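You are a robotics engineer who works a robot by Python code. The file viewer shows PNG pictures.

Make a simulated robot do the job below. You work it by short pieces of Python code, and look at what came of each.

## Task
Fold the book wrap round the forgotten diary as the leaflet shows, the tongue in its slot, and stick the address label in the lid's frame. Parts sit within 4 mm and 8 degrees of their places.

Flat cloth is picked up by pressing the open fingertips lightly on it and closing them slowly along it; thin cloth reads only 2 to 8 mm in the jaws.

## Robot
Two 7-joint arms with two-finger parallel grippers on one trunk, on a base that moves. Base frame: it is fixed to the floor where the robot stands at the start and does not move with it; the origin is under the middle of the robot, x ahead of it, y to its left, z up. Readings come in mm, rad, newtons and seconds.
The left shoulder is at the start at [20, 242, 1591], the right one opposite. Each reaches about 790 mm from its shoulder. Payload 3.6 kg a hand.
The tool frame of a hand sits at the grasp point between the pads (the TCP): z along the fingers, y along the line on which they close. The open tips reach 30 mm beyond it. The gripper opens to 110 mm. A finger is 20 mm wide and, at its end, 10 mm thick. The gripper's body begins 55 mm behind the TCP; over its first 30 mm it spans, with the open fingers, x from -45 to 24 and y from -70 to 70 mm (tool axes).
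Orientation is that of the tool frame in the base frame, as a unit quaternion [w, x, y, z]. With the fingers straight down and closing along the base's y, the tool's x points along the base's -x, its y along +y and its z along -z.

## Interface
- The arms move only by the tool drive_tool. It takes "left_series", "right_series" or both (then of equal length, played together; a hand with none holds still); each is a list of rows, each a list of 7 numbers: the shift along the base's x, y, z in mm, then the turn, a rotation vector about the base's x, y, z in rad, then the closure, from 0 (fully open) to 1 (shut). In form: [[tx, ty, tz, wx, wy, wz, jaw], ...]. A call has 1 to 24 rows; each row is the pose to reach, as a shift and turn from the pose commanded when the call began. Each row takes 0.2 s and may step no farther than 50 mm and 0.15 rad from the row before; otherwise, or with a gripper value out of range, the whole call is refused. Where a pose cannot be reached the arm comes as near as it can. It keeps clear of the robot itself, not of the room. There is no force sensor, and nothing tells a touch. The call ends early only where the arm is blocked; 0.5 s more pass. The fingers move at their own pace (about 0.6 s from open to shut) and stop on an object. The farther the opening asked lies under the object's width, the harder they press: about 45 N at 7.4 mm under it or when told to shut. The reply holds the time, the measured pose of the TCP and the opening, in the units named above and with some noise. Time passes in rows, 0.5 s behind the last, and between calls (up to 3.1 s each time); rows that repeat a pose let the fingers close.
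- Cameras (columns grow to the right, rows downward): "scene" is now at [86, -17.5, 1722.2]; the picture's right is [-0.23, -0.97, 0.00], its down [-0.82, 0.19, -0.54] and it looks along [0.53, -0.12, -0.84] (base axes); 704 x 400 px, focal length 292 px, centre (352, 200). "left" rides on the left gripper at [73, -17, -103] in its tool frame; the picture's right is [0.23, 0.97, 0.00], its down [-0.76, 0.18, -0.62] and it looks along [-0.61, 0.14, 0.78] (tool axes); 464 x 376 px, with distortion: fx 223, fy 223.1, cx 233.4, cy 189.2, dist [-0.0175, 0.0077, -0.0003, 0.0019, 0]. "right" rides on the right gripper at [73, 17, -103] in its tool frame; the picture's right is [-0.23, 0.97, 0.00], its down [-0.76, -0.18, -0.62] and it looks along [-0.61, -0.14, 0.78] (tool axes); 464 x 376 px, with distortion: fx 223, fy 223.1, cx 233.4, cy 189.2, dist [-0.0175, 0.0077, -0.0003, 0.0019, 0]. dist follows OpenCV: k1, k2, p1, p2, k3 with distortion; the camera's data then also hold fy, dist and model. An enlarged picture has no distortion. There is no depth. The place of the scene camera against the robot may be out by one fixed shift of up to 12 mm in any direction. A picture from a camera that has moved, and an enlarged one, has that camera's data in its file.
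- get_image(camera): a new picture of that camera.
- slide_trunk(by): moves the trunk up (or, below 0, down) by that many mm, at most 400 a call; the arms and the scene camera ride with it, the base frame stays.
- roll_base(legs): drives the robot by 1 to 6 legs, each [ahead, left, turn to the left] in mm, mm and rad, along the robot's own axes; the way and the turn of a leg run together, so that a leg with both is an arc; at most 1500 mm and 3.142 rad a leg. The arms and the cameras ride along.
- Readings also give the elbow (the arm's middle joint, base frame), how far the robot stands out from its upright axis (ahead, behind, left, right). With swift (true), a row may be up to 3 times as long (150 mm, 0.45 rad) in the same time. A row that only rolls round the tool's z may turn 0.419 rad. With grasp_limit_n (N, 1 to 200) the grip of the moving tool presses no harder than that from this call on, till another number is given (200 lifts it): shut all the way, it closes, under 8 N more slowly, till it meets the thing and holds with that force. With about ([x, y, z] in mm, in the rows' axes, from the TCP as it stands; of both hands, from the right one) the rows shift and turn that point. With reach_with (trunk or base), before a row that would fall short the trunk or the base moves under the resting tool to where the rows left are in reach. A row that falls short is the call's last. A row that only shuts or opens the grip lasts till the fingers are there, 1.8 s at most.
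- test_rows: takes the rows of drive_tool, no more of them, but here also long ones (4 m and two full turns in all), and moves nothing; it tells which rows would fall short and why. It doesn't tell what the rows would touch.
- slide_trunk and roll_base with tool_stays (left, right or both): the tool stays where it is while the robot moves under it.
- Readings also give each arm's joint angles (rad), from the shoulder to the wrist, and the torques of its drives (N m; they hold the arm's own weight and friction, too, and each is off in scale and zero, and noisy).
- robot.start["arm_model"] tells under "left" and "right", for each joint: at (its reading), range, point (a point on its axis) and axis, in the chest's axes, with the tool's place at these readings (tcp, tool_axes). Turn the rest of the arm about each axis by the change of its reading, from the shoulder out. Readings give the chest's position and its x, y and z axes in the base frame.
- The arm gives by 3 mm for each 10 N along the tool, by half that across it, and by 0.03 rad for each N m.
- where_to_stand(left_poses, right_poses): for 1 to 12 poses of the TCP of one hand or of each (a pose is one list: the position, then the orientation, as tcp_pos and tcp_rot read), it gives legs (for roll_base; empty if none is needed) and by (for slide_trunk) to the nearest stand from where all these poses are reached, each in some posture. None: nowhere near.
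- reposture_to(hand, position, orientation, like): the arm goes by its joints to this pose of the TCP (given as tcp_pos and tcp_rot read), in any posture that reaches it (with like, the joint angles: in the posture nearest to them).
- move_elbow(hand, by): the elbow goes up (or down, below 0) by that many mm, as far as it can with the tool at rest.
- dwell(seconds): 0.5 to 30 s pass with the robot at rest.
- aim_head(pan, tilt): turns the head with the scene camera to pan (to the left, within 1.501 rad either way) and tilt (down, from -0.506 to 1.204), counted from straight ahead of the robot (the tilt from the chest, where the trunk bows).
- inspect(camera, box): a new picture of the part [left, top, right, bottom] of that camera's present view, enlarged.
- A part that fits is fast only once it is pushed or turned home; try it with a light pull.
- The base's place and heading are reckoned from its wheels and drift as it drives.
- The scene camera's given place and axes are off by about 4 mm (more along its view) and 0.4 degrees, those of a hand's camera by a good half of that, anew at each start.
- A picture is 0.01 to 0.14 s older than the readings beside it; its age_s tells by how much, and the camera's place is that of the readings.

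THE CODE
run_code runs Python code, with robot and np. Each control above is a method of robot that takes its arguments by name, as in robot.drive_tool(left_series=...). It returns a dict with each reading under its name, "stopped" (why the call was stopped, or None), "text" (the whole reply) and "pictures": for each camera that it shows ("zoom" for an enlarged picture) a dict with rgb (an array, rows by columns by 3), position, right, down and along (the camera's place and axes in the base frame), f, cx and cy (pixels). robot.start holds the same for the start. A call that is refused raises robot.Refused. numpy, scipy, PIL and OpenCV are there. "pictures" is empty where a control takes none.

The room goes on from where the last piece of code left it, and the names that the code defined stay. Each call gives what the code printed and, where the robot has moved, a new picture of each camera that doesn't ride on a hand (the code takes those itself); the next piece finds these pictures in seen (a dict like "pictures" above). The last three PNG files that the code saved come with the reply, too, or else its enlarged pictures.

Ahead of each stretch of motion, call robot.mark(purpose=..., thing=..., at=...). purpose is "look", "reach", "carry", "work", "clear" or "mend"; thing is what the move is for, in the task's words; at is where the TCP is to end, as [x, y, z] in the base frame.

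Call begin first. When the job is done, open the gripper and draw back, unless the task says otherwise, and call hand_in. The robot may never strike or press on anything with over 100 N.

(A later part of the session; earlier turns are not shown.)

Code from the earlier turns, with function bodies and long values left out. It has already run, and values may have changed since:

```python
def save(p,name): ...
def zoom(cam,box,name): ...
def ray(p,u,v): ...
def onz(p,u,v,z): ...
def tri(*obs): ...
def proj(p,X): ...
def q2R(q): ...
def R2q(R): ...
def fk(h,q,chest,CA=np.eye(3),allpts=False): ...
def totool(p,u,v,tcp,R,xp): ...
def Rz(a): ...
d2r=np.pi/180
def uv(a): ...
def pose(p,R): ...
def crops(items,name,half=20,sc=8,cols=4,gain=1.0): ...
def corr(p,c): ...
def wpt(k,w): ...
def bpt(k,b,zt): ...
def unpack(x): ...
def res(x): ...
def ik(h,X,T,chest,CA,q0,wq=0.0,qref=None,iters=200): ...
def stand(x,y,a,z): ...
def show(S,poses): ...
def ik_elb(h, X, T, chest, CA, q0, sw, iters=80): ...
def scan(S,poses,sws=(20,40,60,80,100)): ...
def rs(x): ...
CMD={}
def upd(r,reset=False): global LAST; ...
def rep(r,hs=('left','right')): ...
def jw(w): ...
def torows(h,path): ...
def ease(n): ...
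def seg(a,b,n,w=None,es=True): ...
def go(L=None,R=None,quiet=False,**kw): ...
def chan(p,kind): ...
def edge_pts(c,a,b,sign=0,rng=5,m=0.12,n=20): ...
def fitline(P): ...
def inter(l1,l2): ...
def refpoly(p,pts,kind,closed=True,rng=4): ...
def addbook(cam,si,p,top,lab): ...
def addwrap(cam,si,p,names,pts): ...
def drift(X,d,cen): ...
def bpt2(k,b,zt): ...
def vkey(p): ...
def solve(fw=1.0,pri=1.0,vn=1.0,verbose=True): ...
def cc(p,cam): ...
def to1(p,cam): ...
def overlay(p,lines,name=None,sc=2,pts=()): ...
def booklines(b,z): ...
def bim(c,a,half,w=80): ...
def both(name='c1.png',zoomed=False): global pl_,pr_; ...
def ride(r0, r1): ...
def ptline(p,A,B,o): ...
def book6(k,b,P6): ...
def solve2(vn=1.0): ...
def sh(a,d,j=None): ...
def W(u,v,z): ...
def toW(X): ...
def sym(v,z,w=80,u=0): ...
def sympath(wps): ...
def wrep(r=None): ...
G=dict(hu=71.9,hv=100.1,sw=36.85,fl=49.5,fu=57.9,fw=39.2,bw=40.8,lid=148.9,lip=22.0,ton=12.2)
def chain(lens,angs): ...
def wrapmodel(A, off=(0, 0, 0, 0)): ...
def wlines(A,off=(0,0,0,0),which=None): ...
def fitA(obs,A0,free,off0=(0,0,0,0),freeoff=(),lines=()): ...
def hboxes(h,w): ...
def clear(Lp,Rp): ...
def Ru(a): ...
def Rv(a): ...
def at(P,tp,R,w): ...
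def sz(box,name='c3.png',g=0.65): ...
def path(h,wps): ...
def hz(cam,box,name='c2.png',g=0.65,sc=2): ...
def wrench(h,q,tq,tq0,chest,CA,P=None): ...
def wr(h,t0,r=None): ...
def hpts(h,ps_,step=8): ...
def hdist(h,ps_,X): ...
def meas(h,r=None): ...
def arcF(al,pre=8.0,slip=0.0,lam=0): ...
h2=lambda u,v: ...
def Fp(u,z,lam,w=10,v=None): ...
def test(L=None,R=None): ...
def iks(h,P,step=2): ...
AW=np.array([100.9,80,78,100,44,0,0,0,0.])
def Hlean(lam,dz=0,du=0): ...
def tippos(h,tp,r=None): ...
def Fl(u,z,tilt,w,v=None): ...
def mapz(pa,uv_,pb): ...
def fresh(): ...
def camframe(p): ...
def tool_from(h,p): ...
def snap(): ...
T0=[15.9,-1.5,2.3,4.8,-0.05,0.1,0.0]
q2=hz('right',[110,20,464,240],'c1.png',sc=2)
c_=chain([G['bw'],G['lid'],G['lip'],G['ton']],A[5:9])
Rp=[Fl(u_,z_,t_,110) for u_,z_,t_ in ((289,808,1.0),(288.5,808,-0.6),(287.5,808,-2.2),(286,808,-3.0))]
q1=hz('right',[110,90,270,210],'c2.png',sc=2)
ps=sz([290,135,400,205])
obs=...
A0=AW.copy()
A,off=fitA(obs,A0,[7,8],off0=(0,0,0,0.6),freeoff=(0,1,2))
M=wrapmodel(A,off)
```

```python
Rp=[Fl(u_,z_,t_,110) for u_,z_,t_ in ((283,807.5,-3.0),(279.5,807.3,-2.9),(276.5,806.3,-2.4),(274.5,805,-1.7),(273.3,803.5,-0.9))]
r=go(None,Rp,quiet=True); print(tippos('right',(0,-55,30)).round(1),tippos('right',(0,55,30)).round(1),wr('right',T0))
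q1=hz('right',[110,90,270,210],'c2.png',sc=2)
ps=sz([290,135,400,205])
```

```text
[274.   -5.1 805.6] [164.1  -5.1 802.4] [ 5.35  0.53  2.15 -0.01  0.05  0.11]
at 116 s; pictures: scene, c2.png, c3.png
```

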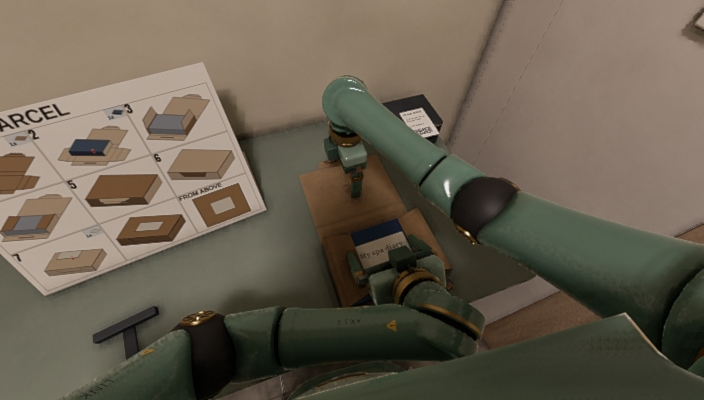

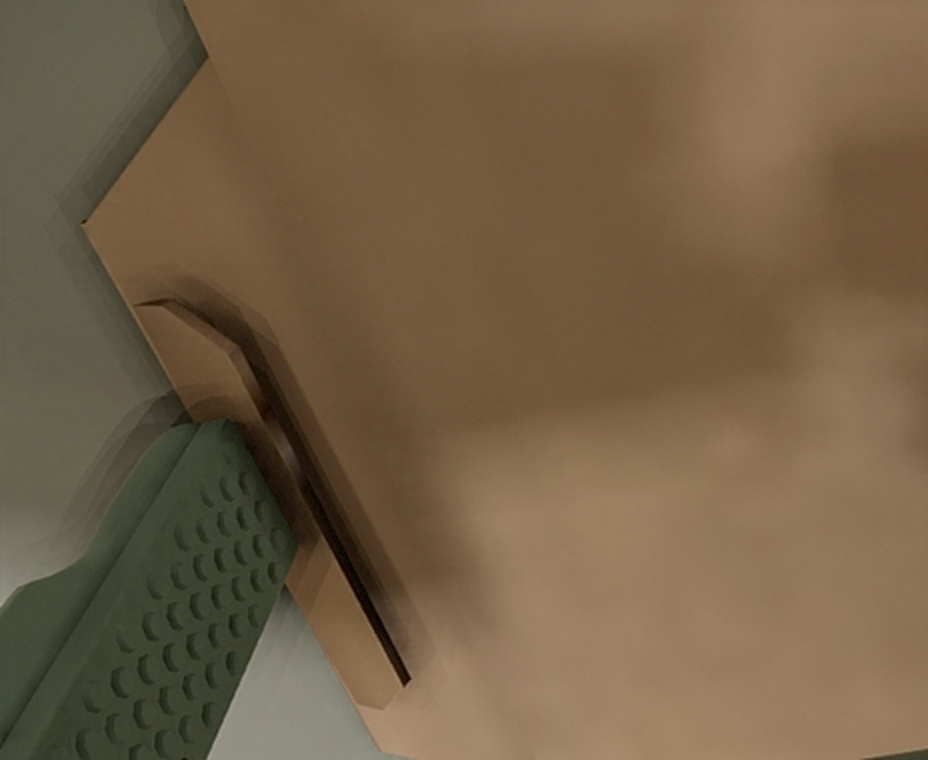

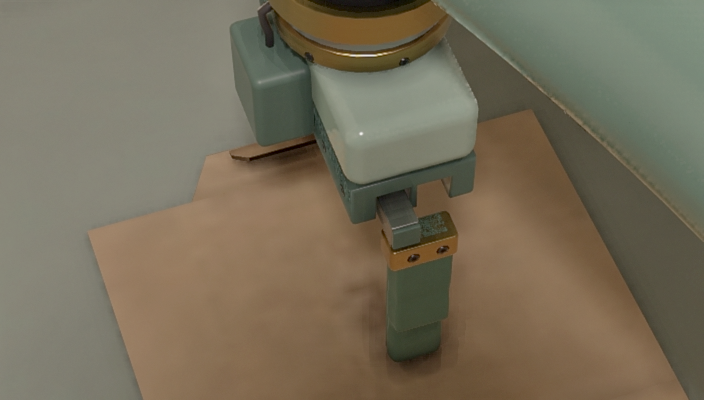

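```python
obs=[(q1,'lip0R',h2(208,58)),(q1,'lip1R',h2(83,224)),(q1,'ton0R',h2(133,305)),(q1,'ton1R',h2(168,301)),(q1,'ton2R',h2(235,351)),(q1,'ton2L',h2(407,682)),(q1,'lip1L',h2(381,750)),(ps,'lidFL',(88,231)),(ps,'lidFR',(531,110)),(ps,'lip0L',(194,201)),(ps,'lip1L',(207,156)),(ps,'ton2L',(246,160))]
A0=AW.copy();A0[8]=145
A,off=fitA(obs,A0,[8],off0=(0,0,0,0.6),freeoff=(0,1,2))
Rp=[Fl(u_,z_,t_,110) for u_,z_,t_ in ((277,809,0.5),(285,809,1.5),(290,804,2.2),(290,799.3,2.4))]
r=go(None,Rp,quiet=True); print(tippos('right',(0,-55,30)).round(1),tippos('right',(0,55,30)).round(1),wr('right',T0))
q1=hz('right',[110,90,270,210],'c2.png',sc=2)
ps=sz([290,135,400,205])
```

```text
A [100.9  80.   78.  100.   44.    0.    0.    0.  161.3] off [-4.171 -0.709  0.003  0.6  ] res [ 3.5  5.3 -0.2 -1.  -1.6  0.9 -2.8  1.8 -1.8 -3.1 -0.9  0.7 -1.4  2.1  1.2  1.   2.6  1.6  2.   2.1  0.9  1.9  4.3  2.3]
[289.6  -7.  801.8] [179.6  -7.2 806.3] [ 0.87  0.53 -1.06  0.01  0.06  0.05]
at 118 s; pictures: scene, c2.png, c3.png
```

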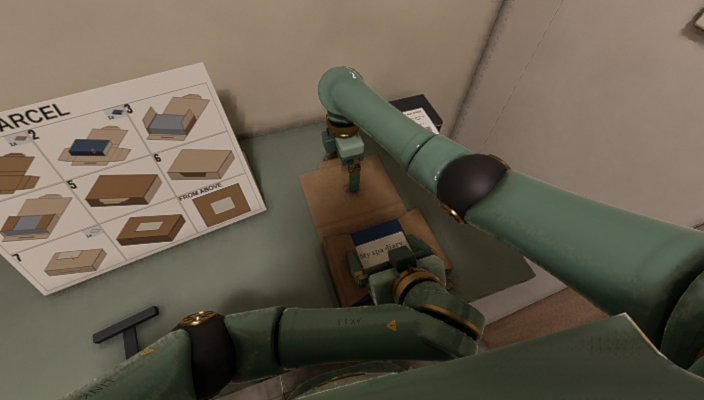

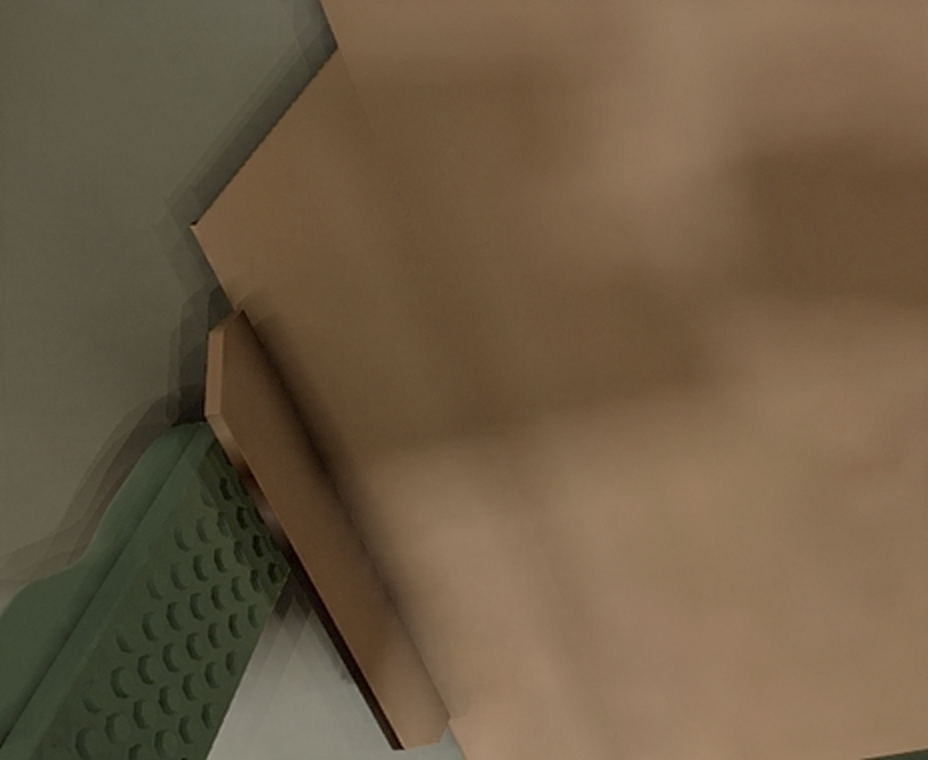

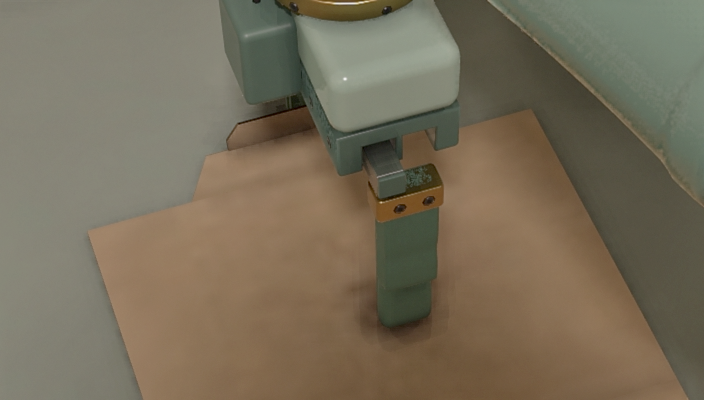

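```python
obs=[(q1,'lip0R',h2(338,48)),(q1,'lip1R',h2(191,227)),(q1,'ton0R',h2(238,312)),(q1,'ton1R',h2(216,331)),(q1,'ton2R',h2(212,415)),(q1,'ton2L',h2(398,748)),(q1,'ton0L',h2(448,720)),(ps,'lidFL',(88,231)),(ps,'lidFR',(531,110)),(ps,'lip0L',(194,201)),(ps,'lip1L',(207,156)),(ps,'ton2L',(239,122))]
A0=AW.copy();A0[8]=80
A,off=fitA(obs,A0,[8],off0=(0,0,0,0.6),freeoff=(0,1,2))
M=wrapmodel(A,off); print(toW((M['ton0L']+M['ton0R'])/2).round(1),toW((M['ton2L']+M['ton2R'])/2).round(1))
t,R=tool_from('right',robot.get_image(camera='right')['pictures']['right']); print(toW(t+R@[0,-55,30]).round(1))
overlay(q1,wlines(A,off),'c2.png')
```

```text
A [100.9  80.   78.  100.   44.    0.    0.    0.   79.1] off [-3.972 -0.242  0.01   0.6  ] res [ 0.3  3.4 -0.6 -3.9 -1.7 -2.7 -0.9 -1.1 -1.7 -4.6  0.3  0.2 -2.9 -3.9 -3.9  3.2 -3.1  1.4 -3.2  3.7 -4.6  3.4 -5.1  5.5]
[279.6   2.7 801.2] [281.9   2.7 813.2]
[287.3  -7.  800.9]
at 118 s; pictures: c2.png
```

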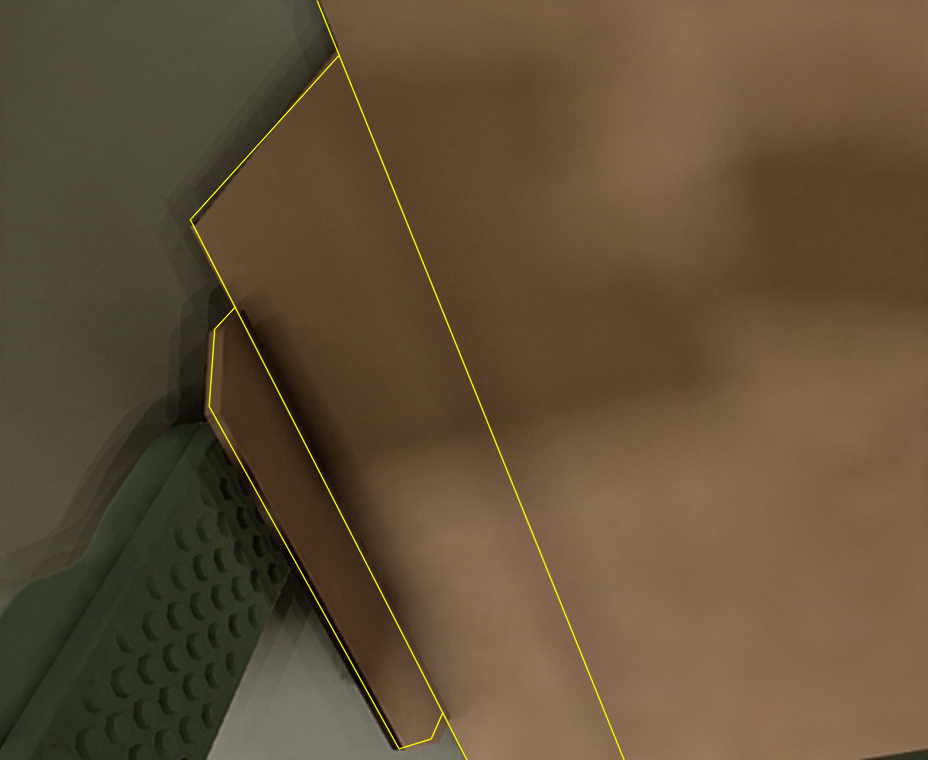

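```python
def FlT(u_,z_): return Fl(u_,z_,min(2.4,-np.degrees(np.arcsin((z_-801.0)/110))+0.5),110)
Rp=[FlT(*x) for x in ((284,798.5),(280,798.7),(279.5,802),(277.9,806.2),(274.8,810.6),(271,814))]
r=go(None,Rp,quiet=True); print(tippos('right',(0,-55,30)).round(1),tippos('right',(0,55,30)).round(1),wr('right',T0))
q1=hz('right',[110,90,270,210],'c2.png',sc=2)
ps=sz([290,135,400,205])
```

```text
[273.6  -7.1 819.7] [164.4  -7.  805.8] [ 9.1  -0.27  2.15 -0.2   0.    0.01]
at 119 s; pictures: scene, c2.png, c3.png
```

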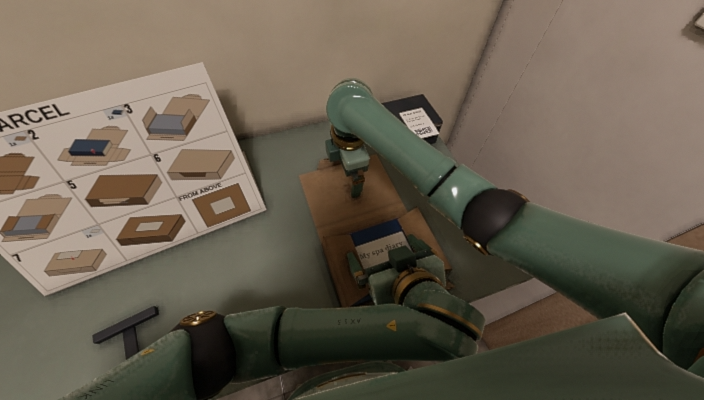

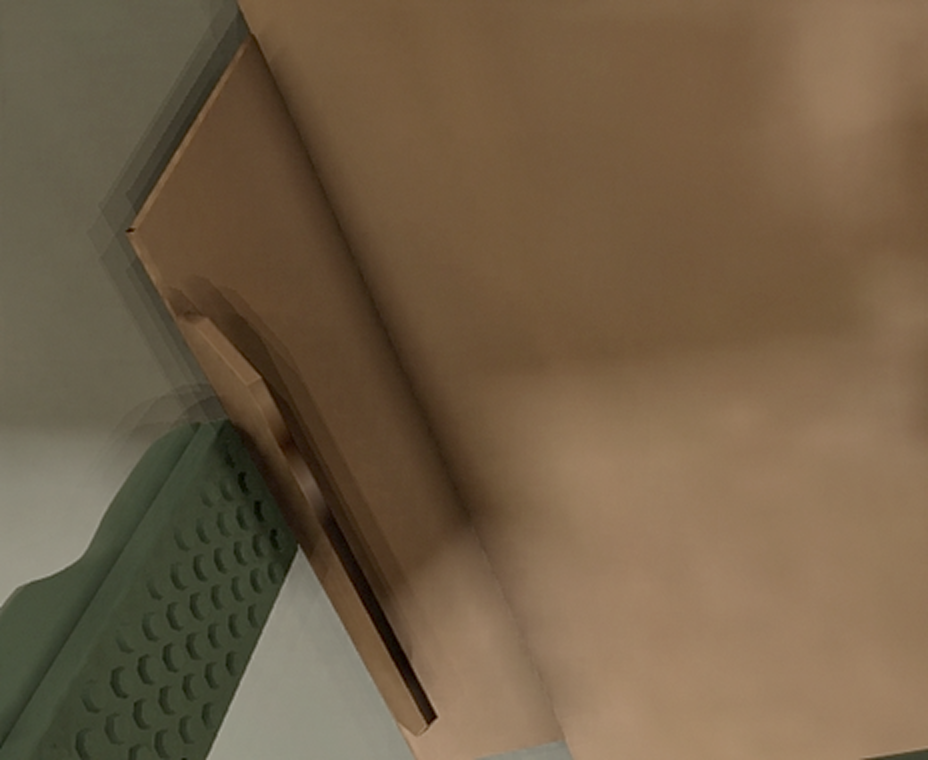

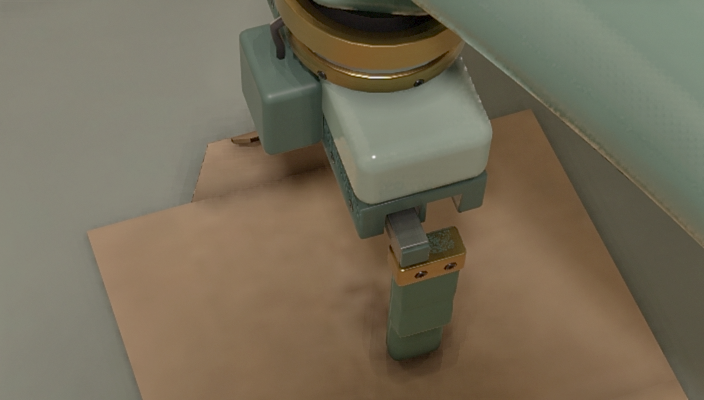

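```python
ps=sz([230,90,450,260],'c3.png')
both('c1.png')
q1=hz('right',[110,90,270,210],'c2.png')
print(wrep())
print(toW(CMD['right'][0]), toW(CMD['left'][0]))
import dis
print(Fl(271,814,0,110)); print(FlT(271,814)); print(FlT(260,814)); print(FlT(248,810))
```

```text
left in wrap frame [-16.8  -1.6 864.3] cmd [-14.5  -0.2 857.2]
right in wrap frame [215.2  -7.  842.5] cmd [213.   -8.  837.8]
None
[213.04544042  -8.         837.7964078 ] [-14.52010008  -0.21950432 857.24407272]
(array([ 848.88948672, -319.17925542,  844.        ]), array([[ 0.10984438, -0.9939488 ,  0.        ],
       [-0.9939488 , -0.10984438,  0.        ],
       [ 0.        ,  0.        , -1.        ]]), 0.0)
(array([ 845.95280578, -319.50379717,  837.7964078 ]), array([[ 0.10984438, -0.98797067,  0.10884926],
       [-0.9939488 , -0.10918371,  0.01202927],
       [ 0.        , -0.10951194, -0.99398548]]), 0.0)
(array([ 835.019369 , -320.7120853,  837.7964078]), array([[ 0.10984438, -0.98797067,  0.10884926],
       [-0.9939488 , -0.10918371,  0.01202927],
       [ 0.        , -0.10951194, -0.99398548]]), 0.0)
(array([ 823.99473121, -321.93045235,  835.89822099]), array([[ 0.10984438, -0.99128831,  0.07267534],
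       [-0.9939488 , -0.10955036,  0.00803158],
       [ 0.        , -0.07311779, -0.99732331]]), 0.0)
at 119 s; pictures: c3.png, c1.png, c2.png
```

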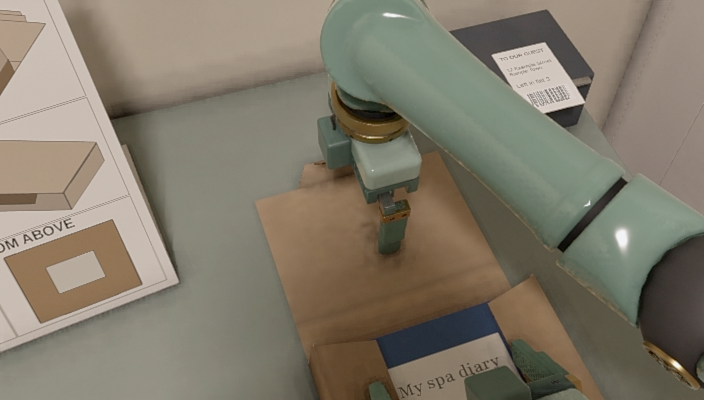

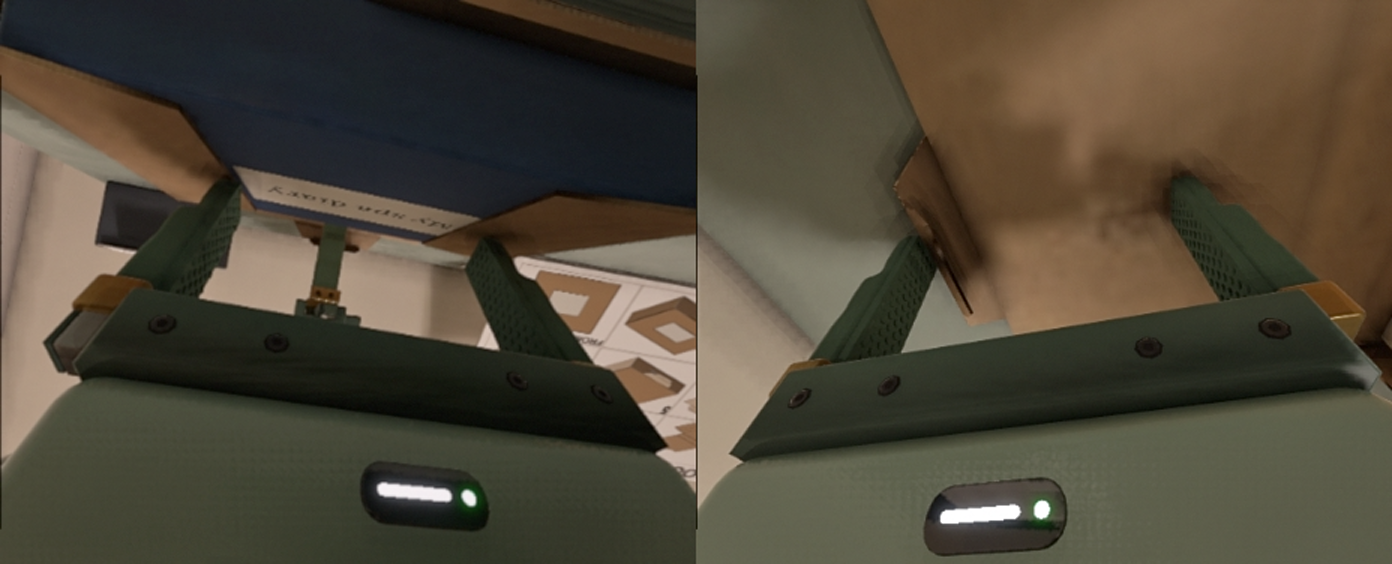

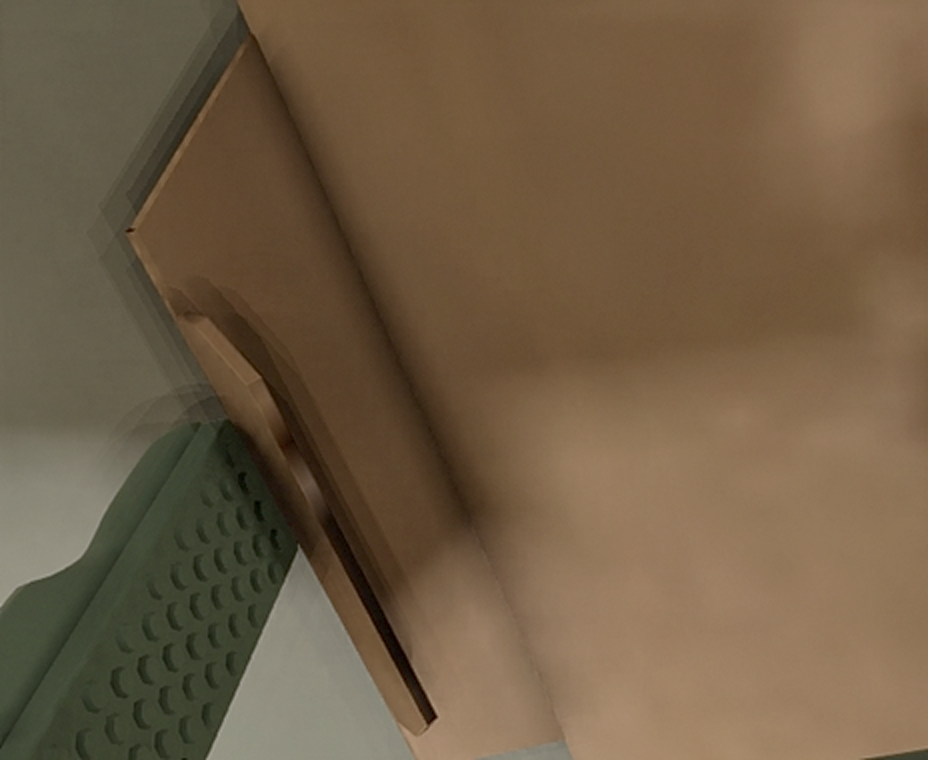

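```python
M=wrapmodel([100.9,80,78,100,44,0,0,50,79],(-4,-0.3,0.008,0))
print(list(M.keys()))
for k in ['lip0R','lip1R','ton0R','ton1R','ton2R','lip0L','lip1L','ton0L','ton1L','ton2L','lidFR','lidFL']:
    if k in M: print(k, toW(M[k]).round(1), np.array(proj(q1,M[k])).round(1)*2)
overlay(q1,wlines([100.9,80,78,100,44,0,0,50,79],(-4,-0.3,0.008,0)),'c2.png')
print(q1['rgb'].shape, h2(250,35))
```

```text
['baseFL', 'sideLF', 'fl0LF', 'flapLF', 'baseNL', 'sideLN', 'fl0LN', 'flapLN', 'frontL', 'slot0L', 'slot1L', 'backL', 'lidFL', 'lip0L', 'lip1L', 'ton0L', 'ton2L', 'ton1L', 'baseFR', 'sideRF', 'fl0RF', 'flapRF', 'baseNR', 'sideRN', 'fl0RN', 'flapRN', 'frontR', 'slot0R', 'slot1R', 'backR', 'lidFR', 'lip0R', 'lip1R', 'ton0R', 'ton2R', 'ton1R']
lip0R [258.  -51.8 800.6] [252.   23.6]
lip1R [272.1 -40.1 817.5] [122.  211.8]
ton0R [272.  -29.8 817.5] [169.8 299.8]
ton1R [268.8 -29.8 821.4] [179.  311.6]
ton2R [264.3 -24.5 826.9] [217.2 374.4]
lip0L [257.2  55.4 800.6] [559.4 725.2]
lip1L [271.4  43.9 817.5] [419.2 758.8]
ton0L [271.5  33.6 817.5] [391.8 708.2]
ton1L [268.3  33.6 821.4] [403.8 726.2]
ton2L [263.8  28.1 826.9] [405.8 724. ]
lidFR [258.4 -97.8 800.6] [  10.6 -527.4]
lidFL [256.8 101.4 800.6] [638.8 906. ]
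(380, 464, 3) (124.75, 17.25)
at 119 s; pictures: c2.png
```

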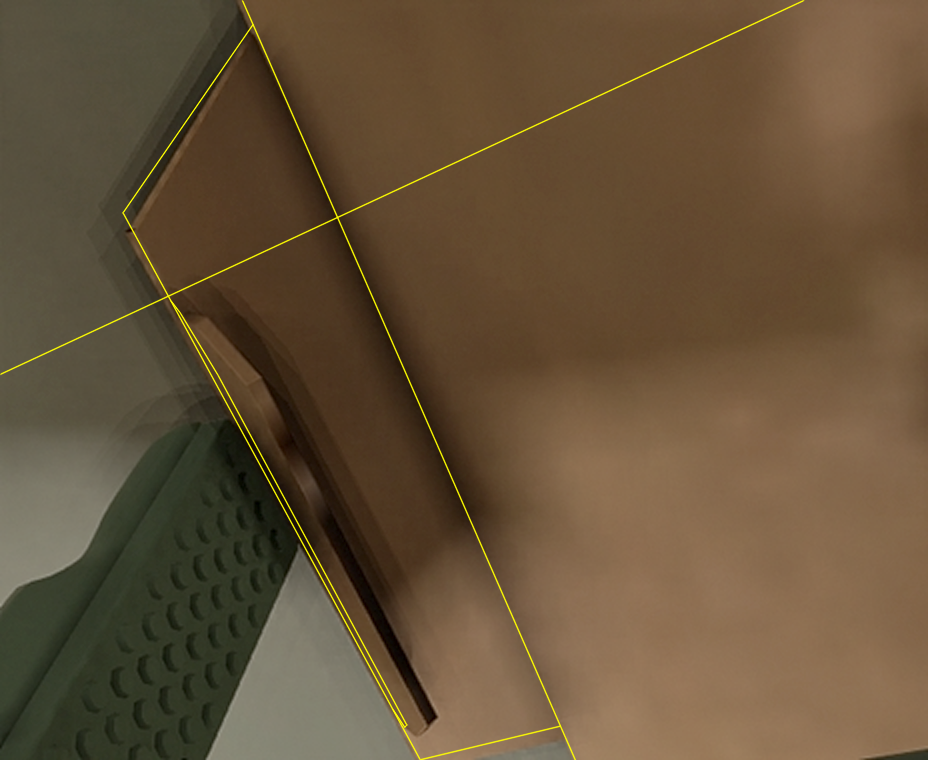

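```python
from scipy.optimize import least_squares
ob={'lip0R':(251,35),'lip1R':(131,232),'ton0R':(180,320),'ton2R':(252,380),'ton2L':(427,727),'lip0L':(565,740)}
def res(x):
    A=[100.9,80,78,100,44,0,x[0],x[1],x[2]]
    M=wrapmodel(A,(x[3],x[4],x[5],0))
    r=[]
    for k,v in ob.items():
        r+=list(np.array(proj(q1,M[k]))-np.array(h2(*v)))
    r+= [ (x[3]+4)/0.7,(x[4]+0.3)/0.7,(x[5]-0.008)/0.004, min(x[0],0)*10]
    return np.array(r)
s=least_squares(res,[0,50,85,-4,-0.3,0.008]); print(s.x.round(3), res(s.x).round(1))
print(wr('right',np.array([15.9,-1.5,2.3,4.8,-0.05,0.1,0])))
print(tippos('right',np.array([0,-55,30])), tippos('right',np.array([0,55,30])))
```

```text
[ 0.499 53.107 88.708 -4.282  0.244  0.011] [ 1.5  2.  -0.9 -1.2 -1.4 -1.3 -1.3  0.4  3.1  1.3 -1.  -1.7 -0.4  0.8  0.6  0. ]
[ 9.1  -0.27  2.15 -0.2   0.    0.01]
[273.55041864  -7.07446895 819.65963136] [164.42488882  -6.97735327 805.81732991]
at 119 s; pictures: none, as the robot has not moved
```

```python
q2=hz('right',[135,145,175,185],'c2.png',g=0.6)
p,R=meas('right')[:2]
for tp in [(10,-55,30),(-10,-55,30),(10,-65,30),(10,-55,25)]:
    X=p+R@np.array(tp,float)
    print(tp, toW(X).round(1), (np.array(proj(q2,X))*2).round(0))
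M=wrapmodel([100.9,80,78,100,44,0,0.5,53.1,88.7],(-4.28,0.244,0.011,0))
for k in ['ton0R','ton0L','ton2R','ton2L']: print(k,toW(M[k]).round(1),(np.array(proj(q2,M[k]))*2).round(0))
```

```text
(10, -55, 30) [273.5 -17.1 819.7] [263. 192.]
(-10, -55, 30) [273.6   2.9 819.7] [509. 641.]
(10, -65, 30) [283.5 -17.1 820.9] [  6. 248.]
(10, -55, 25) [272.9 -17.1 824.6] [218. 264.]
ton0R [270.7 -28.4 819.6] [ 178. -111.]
ton0L [270.   35.  819.6] [ 911. 1227.]
ton2R [261.  -23.1 827.1] [415.  97.]
ton2L [260.4  29.5 827.1] [1019. 1242.]
at 119 s; pictures: c2.png
```

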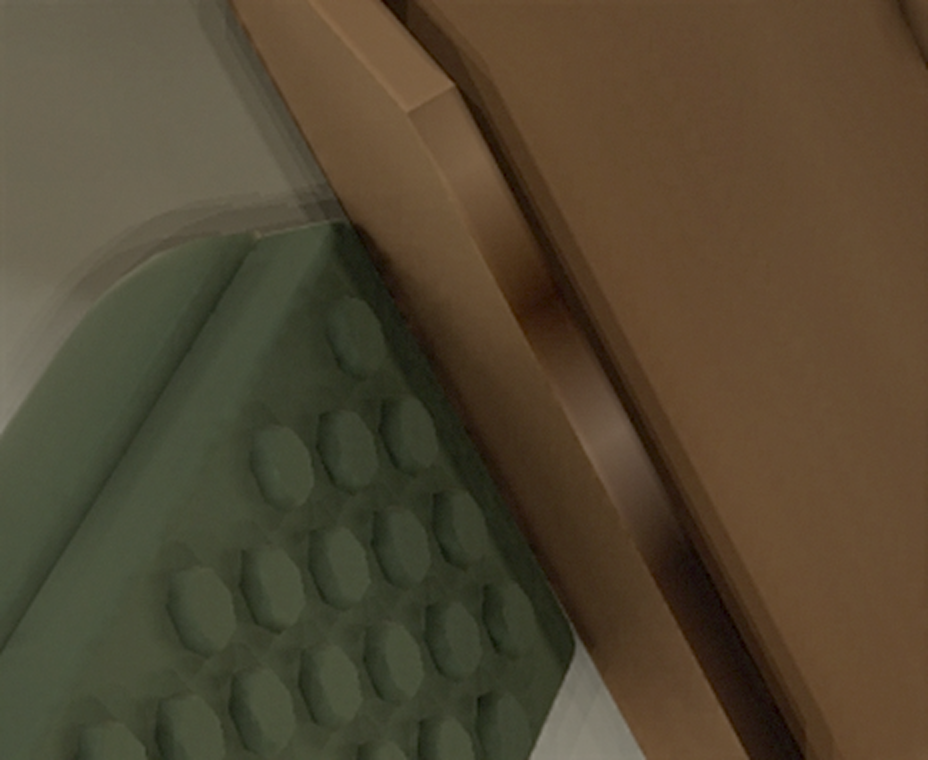

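```python
T0=np.array([15.9,-1.5,2.3,4.8,-0.05,0.1,0])
robot.mark(purpose='work',thing='lip of the book wrap',at=[float(x) for x in FlT(281,802.5)[0]])
P=[FlT(274.5,811.5),FlT(278,807.5),FlT(280.5,804),FlT(281,802.5)]
r=go(R=P)
print(wr('right',T0)); print(tippos('right',np.array([0,-55,30])), tippos('right',np.array([0,55,30])))
q1=hz('right',[110,90,270,210],'c2.png')
```

```text
t 120.5 stopped None base [295.7, -223.9, 0.001] chest [337.7, -221.5, 1223.3] out [633.0, 311.0, 304.0, 307.0]
  right [ 860.3 -316.9  834.7] dev [1.6 1.2 2.5] rot dev [-0.001 -0.014 -0.003] w 110.2 elb [599.0, -452.2, 1023.2] 
      q [0.922, 0.014, -0.649, 0.993, 1.133, -2.03, -0.478] tq [13.29, -2.65, 2.0, 4.16, 0.46, -0.2, -0.05]
[ 4.43 -0.89  0.86  0.04  0.01 -0.04]
[283.13076628  -7.19876516 805.71065665] [173.1494958   -6.9238578  803.69954493]
at 121 s; pictures: scene, c2.png
```

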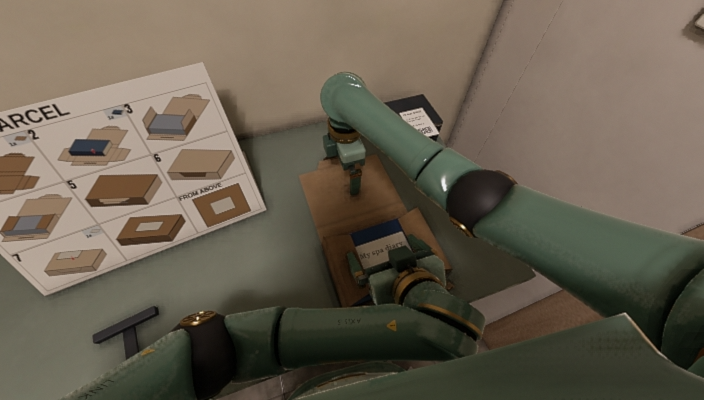

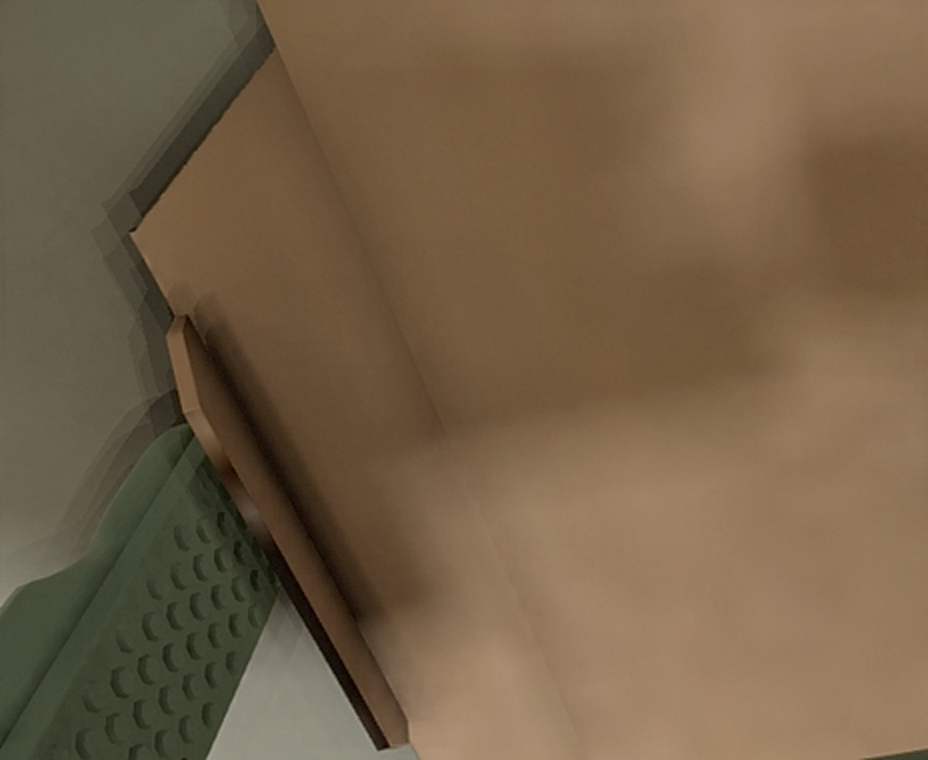

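```python
def fitlip(q,ob,x0):
    def res(x):
        A=[100.9,80,78,100,44,0,x[0],x[1],x[2]]
        M=wrapmodel(A,(x[3],x[4],x[5],0))
        r=[]
        for k,v in ob.items():
            r+=list(np.array(proj(q,M[k]))-np.array(h2(*v)))
        r+= [ (x[3]+4.3)/1.0,(x[4]-0.2)/1.0,(x[5]-0.011)/0.004, min(x[0],0)*10]
        return np.array(r)
    s=least_squares(res,x0); print(s.x.round(3), res(s.x).round(1))
    x=s.x; M=wrapmodel([100.9,80,78,100,44,0,x[0],x[1],x[2]],(x[3],x[4],x[5],0))
    print({k:toW(M[k]).round(1).tolist() for k in ['lip0R','ton0R','ton2R']})
    return x
x=fitlip(q1,{'lip0R':(274,50),'lip1R':(132,232),'ton0R':(180,318),'ton2R':(192,413),'ton2L':(385,748),'ton0L':(408,738)},[0,25,80,-4,0,0.01])
```

```text
[-0.034 20.554 83.948 -4.771 -1.922  0.012] [ 3.3  0.1 -1.2  0.4 -1.   1.3 -0.6 -1.   1.9  4.7 -3.  -5.5 -0.5 -2.1  0.2 -0.3]
{'lip0R': [257.4, -52.5, 800.5], 'ton0R': [277.8, -30.3, 808.2], 'ton2R': [274.7, -25.0, 820.0]}
at 121 s; pictures: none, as the robot has not moved
```

```python
print(toW(FlT(280,800.5)[0]), FlT(280,800.5)[1][2])
def FlT2(u,z):
    t=np.degrees(np.arcsin(max(z-802,0)/110.)); return Fl(u,z,t,110)
print(np.abs(FlT2(271,814)[0]-FlT(271,814)[0]).max(), np.abs(FlT2(271,814)[1]-FlT(271,814)[1]).max())
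robot.mark(purpose='work',thing='lip of the book wrap',at=[float(x) for x in FlT2(258,813)[0]])
P=[FlT2(280.5,800.5),FlT2(279,801),FlT2(277,804),FlT2(272.7,807.8),FlT2(269,810),FlT2(265.5,811.7),FlT2(262,812.7),FlT2(258.5,813)]
r=go(R=P)
print(wr('right',T0)); print(tippos('right',np.array([0,-55,30])), tippos('right',np.array([0,55,30])))
q1=hz('right',[110,90,270,210],'c2.png')
```

```text
[225.40299583  -8.         831.22730278] [-0.          0.01327173 -0.99991193]
12.024545511188421 0.21860284757183307
t 122.7 stopped None base [295.6, -223.9, 0.001] chest [337.5, -221.6, 1224.9] out [620.0, 311.0, 304.0, 306.0]
  right [ 842.6 -317.5  853.9] dev [2.9 2.7 5.6] rot dev [ 0.    -0.039 -0.002] w 110.2 elb [599.6, -446.9, 1021.8] 
      q [0.915, 0.003, -0.597, 1.056, 1.262, -2.264, -0.34] tq [5.32, -2.04, 0.18, 0.13, 1.17, -0.18, -0.24]
[ 9.26 -1.68 14.06 -0.11 -0.07 -0.2 ]
[262.99835126  -5.89389658 820.59824133] [153.20393834  -5.60431007 827.31412036]
at 123 s; pictures: scene, c2.png
```

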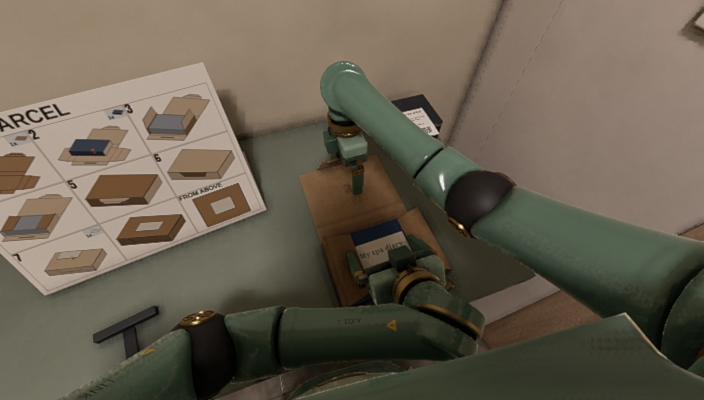

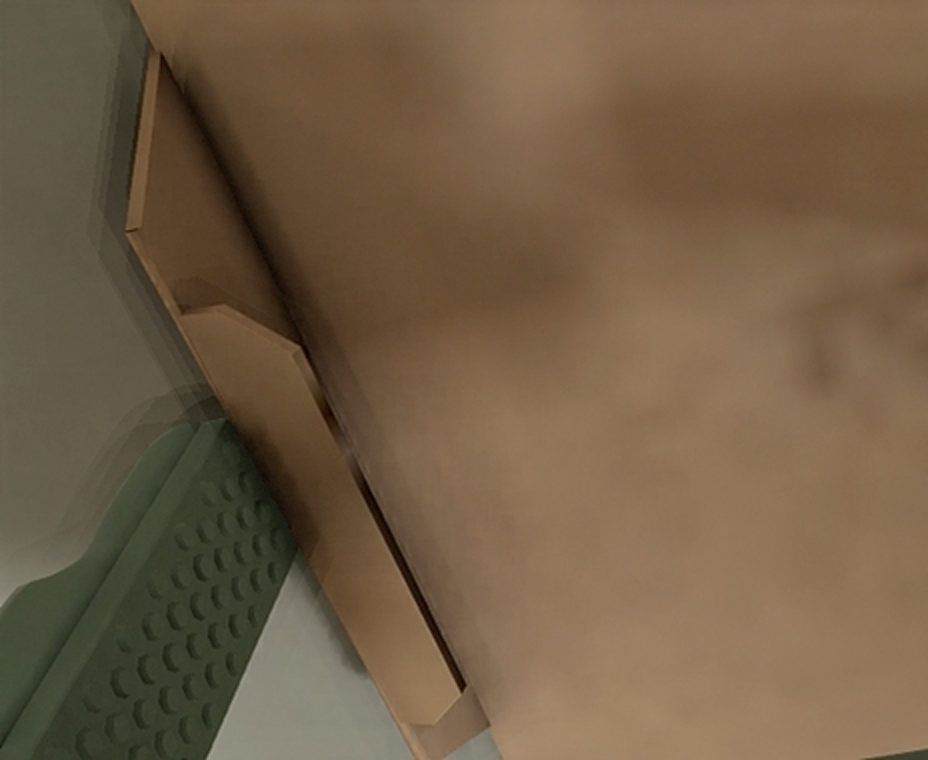

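```python
x=fitlip(q1,{'lip0R':(158,52),'lip1R':(132,231),'ton0R':(182,310),'ton2R':(301,348),'ton2L':(462,690),'lip0L':(488,725)},[0,85,80,-4,0,0.01])
q2=hz('right',[135,145,175,185],'c3.png',g=0.6)
```

```text
[ 0.079 83.32  81.742 -3.429 -0.533  0.007] [ 1.1  0.9  0.7 -2.  -0.5  2.5 -2.2 -1.6  2.1  0.7 -0.9 -0.3  0.9 -0.7 -1.   0. ]
{'lip0R': [258.5, -52.3, 800.8], 'ton0R': [260.9, -30.4, 822.7], 'ton2R': [249.1, -25.0, 825.8]}
at 123 s; pictures: c3.png
```

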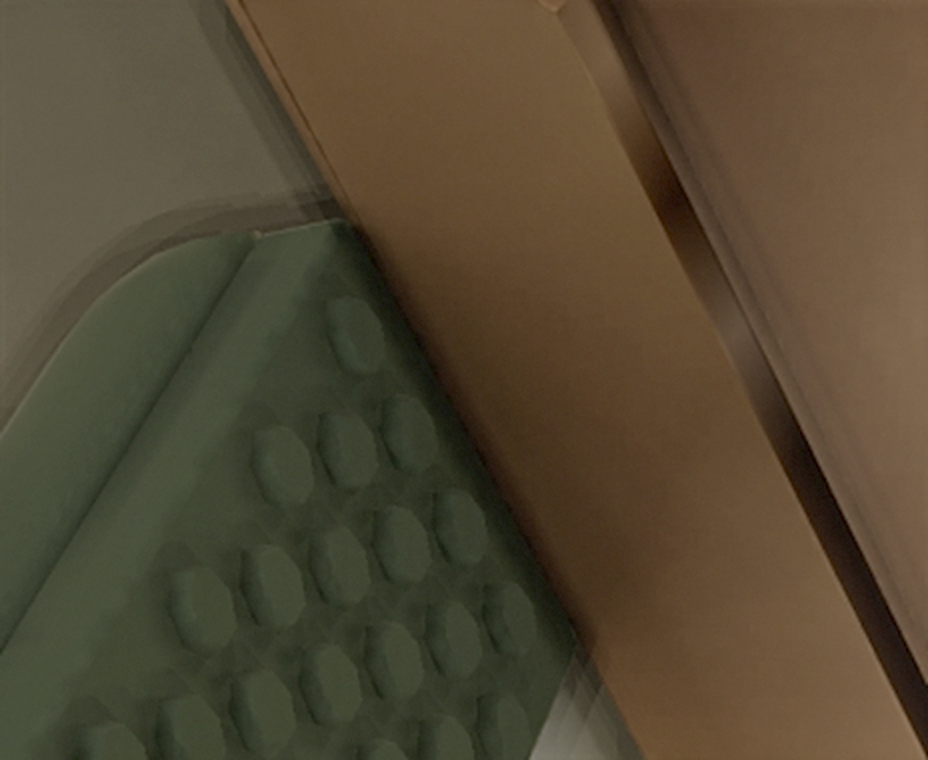

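```python
tl=np.degrees(np.arcsin(11/110.))
def arcl(l): return Fl(258.5+22*(np.cos(d2r(l))-np.cos(d2r(83))),813+22*(np.sin(d2r(l))-np.sin(d2r(83))),tl,110)
try: print(arcl(83)[0]-CMD['right'][0])
except Exception as e:
    print(e); 
    def arcl(l): return Fl(258.5+22*(np.cos(np.radians(l))-np.cos(np.radians(83))),813+22*(np.sin(np.radians(l))-np.sin(np.radians(83))),tl,110)
assert np.abs(arcl(83)[0]-CMD['right'][0]).max()<0.1
robot.mark(purpose='work',thing='lip of the book wrap',at=[float(x) for x in arcl(120)[0]])
r=go(R=[arcl(l) for l in (92,102,111,120)])
print(wr('right',T0)); print(tippos('right',np.array([0,-55,30])), tippos('right',np.array([0,55,30])))
q1=hz('right',[110,90,270,210],'c2.png')
```

```text
'float' object is not callable
t 124.1 stopped None base [295.7, -223.8, 0.001] chest [337.4, -221.2, 1224.5] out [605.0, 311.0, 304.0, 306.0]
  right [ 824.  -320.3  846. ] dev [-2.1  1.4  0.4] rot dev [-0.002 -0.01   0.006] w 110.2 elb [587.5, -455.1, 1005.5] 
      q [0.86, 0.019, -0.59, 1.129, 1.307, -2.337, -0.283] tq [13.81, -2.19, 2.48, 4.49, 0.24, -0.04, -0.03]
[ 3.22 -0.1   0.41 -0.03  0.03 -0.02]
[243.18720702  -6.16617415 811.13115846] [133.64334483  -6.81993331 821.11689102]
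at 124 s; pictures: scene, c2.png
```

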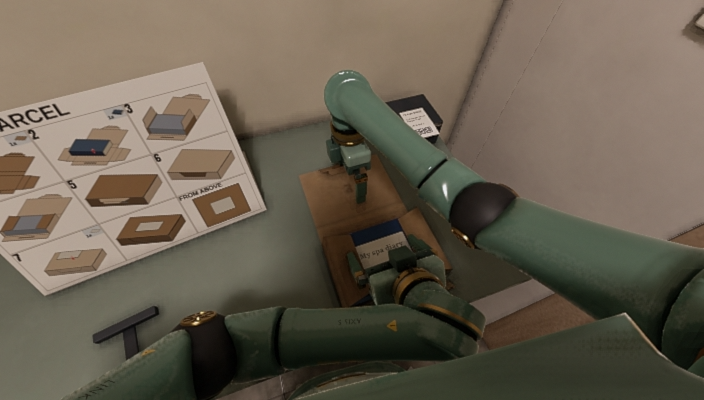

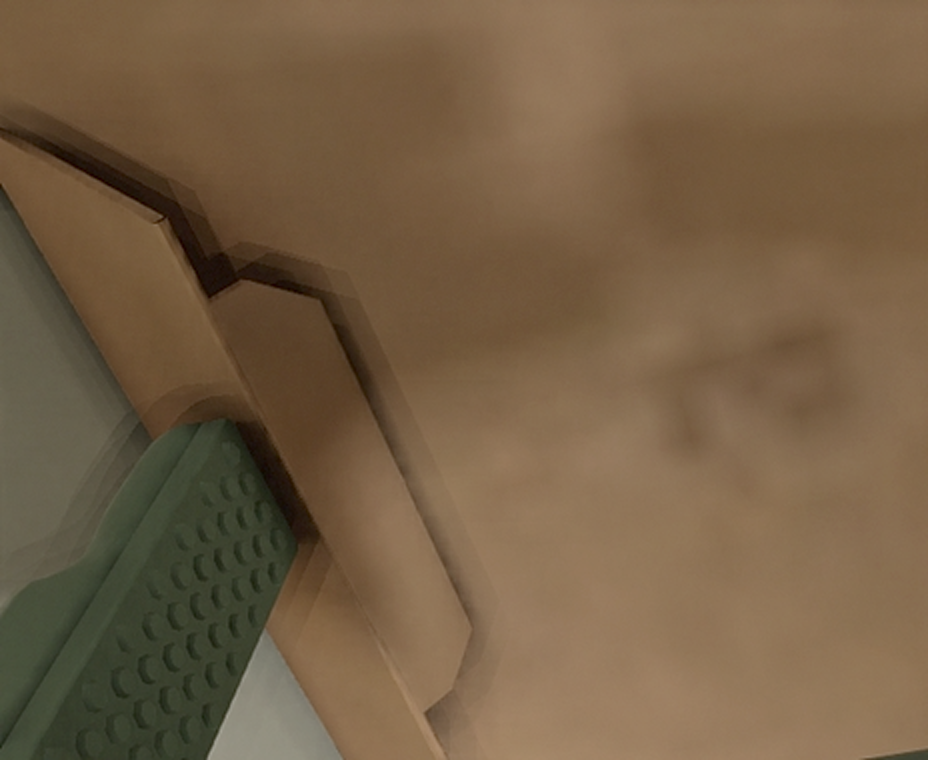

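```python
x=fitlip(q1,{'lip1R':(163,218),'ton0R':(210,298),'ton1R':(240,280),'ton2R':(322,300),'ton2L':(472,628),'ton1L':(455,688),'ton0L':(425,713)},[0,140,80,-4,0,0.01])
overlay(q1,wlines([100.9,80,78,100,44,0,x[0],x[1],x[2]],(x[3],x[4],x[5],0)),'c2.png')
```

```text
[  0.568 150.041  72.241  -4.286  -0.899   0.012] [-0.  -1.4 -0.4  2.5  3.7  0.8 -2.1 -2.1  1.2  1.3 -2.   0.3 -0.6 -1.   0.  -1.1  0.4  0. ]
{'lip0R': [258.0, -51.2, 802.1], 'ton0R': [238.5, -29.6, 812.9], 'ton2R': [229.5, -24.3, 804.6]}
at 124 s; pictures: c2.png
```

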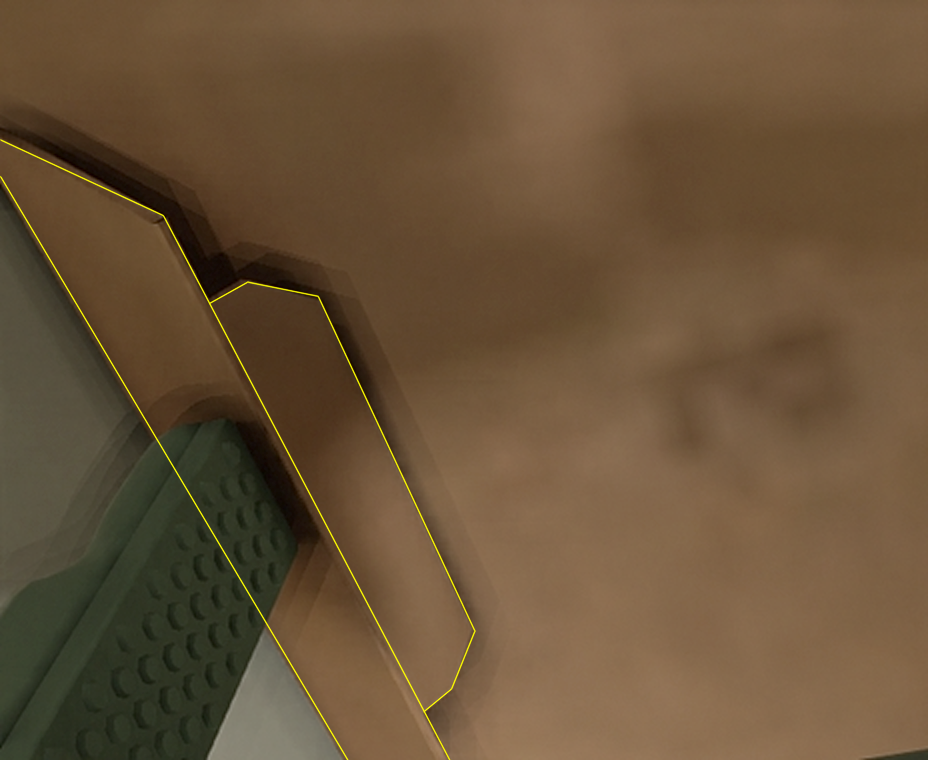

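```python
P=[Fl(252,812,5,104,-8),Fl(261,813,4,92,-9),Fl(270,812,3,76,-15),Fl(274,809,2,58,-30),Fl(274,806,1,42,-42),Fl(274,804.5,0,30,-46)]
for p_ in P: print(toW(p_[0]).round(1), p_[1][2].round(3), round(p_[2],2))
print(test(R=P))
robot.mark(purpose='reach',thing='lip of the book wrap',at=[float(x) for x in P[-1][0]])
r=go(R=P)
print(wr('right',T0)); wv=r['right_grip_width']/2; print(tippos('right',np.array([0,-wv,30])), tippos('right',np.array([0,wv,30])))
q1=hz('right',[130,100,290,230],'c2.png')
```

```text
[202.8  -8.  846.4] [-0.     0.087 -0.996] 0.05
[217.2  -9.  846.1] [-0.     0.07  -0.998] 0.16
[233.6 -15.  843.9] [-0.     0.052 -0.999] 0.31
[246.1 -30.  840. ] [-0.     0.035 -0.999] 0.47
[253.5 -42.  836.4] [-0.     0.017 -1.   ] 0.62
[259.  -46.  834.5] [ 0.  0. -1.] 0.73
every row is in reach
{'stopped': None, 'text': 'every row is in reach', 'every row is in reach': '', 'pictures': {}}
t 125.6 stopped None base [295.7, -223.9, 0.001] chest [337.3, -221.3, 1224.7] out [656.0, 311.0, 304.0, 307.0]
  right [ 894.6 -352.3  833.9] dev [-1.2 -0.1 -0.6] rot dev [ 0.002 -0.004 -0.003] w 29.9 elb [621.9, -450.4, 1057.3] 
      q [1.054, 0.01, -0.635, 0.717, 1.103, -1.874, -0.691] tq [16.5, -0.74, 2.33, 5.39, -0.15, -0.05, 0.07]
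[ 0.86  0.74 -2.16 -0.01  0.04  0.06]
[272.87507512 -45.94389971 803.96477962] [242.97544847 -45.86843048 803.83582052]
at 126 s; pictures: scene, c2.png
```

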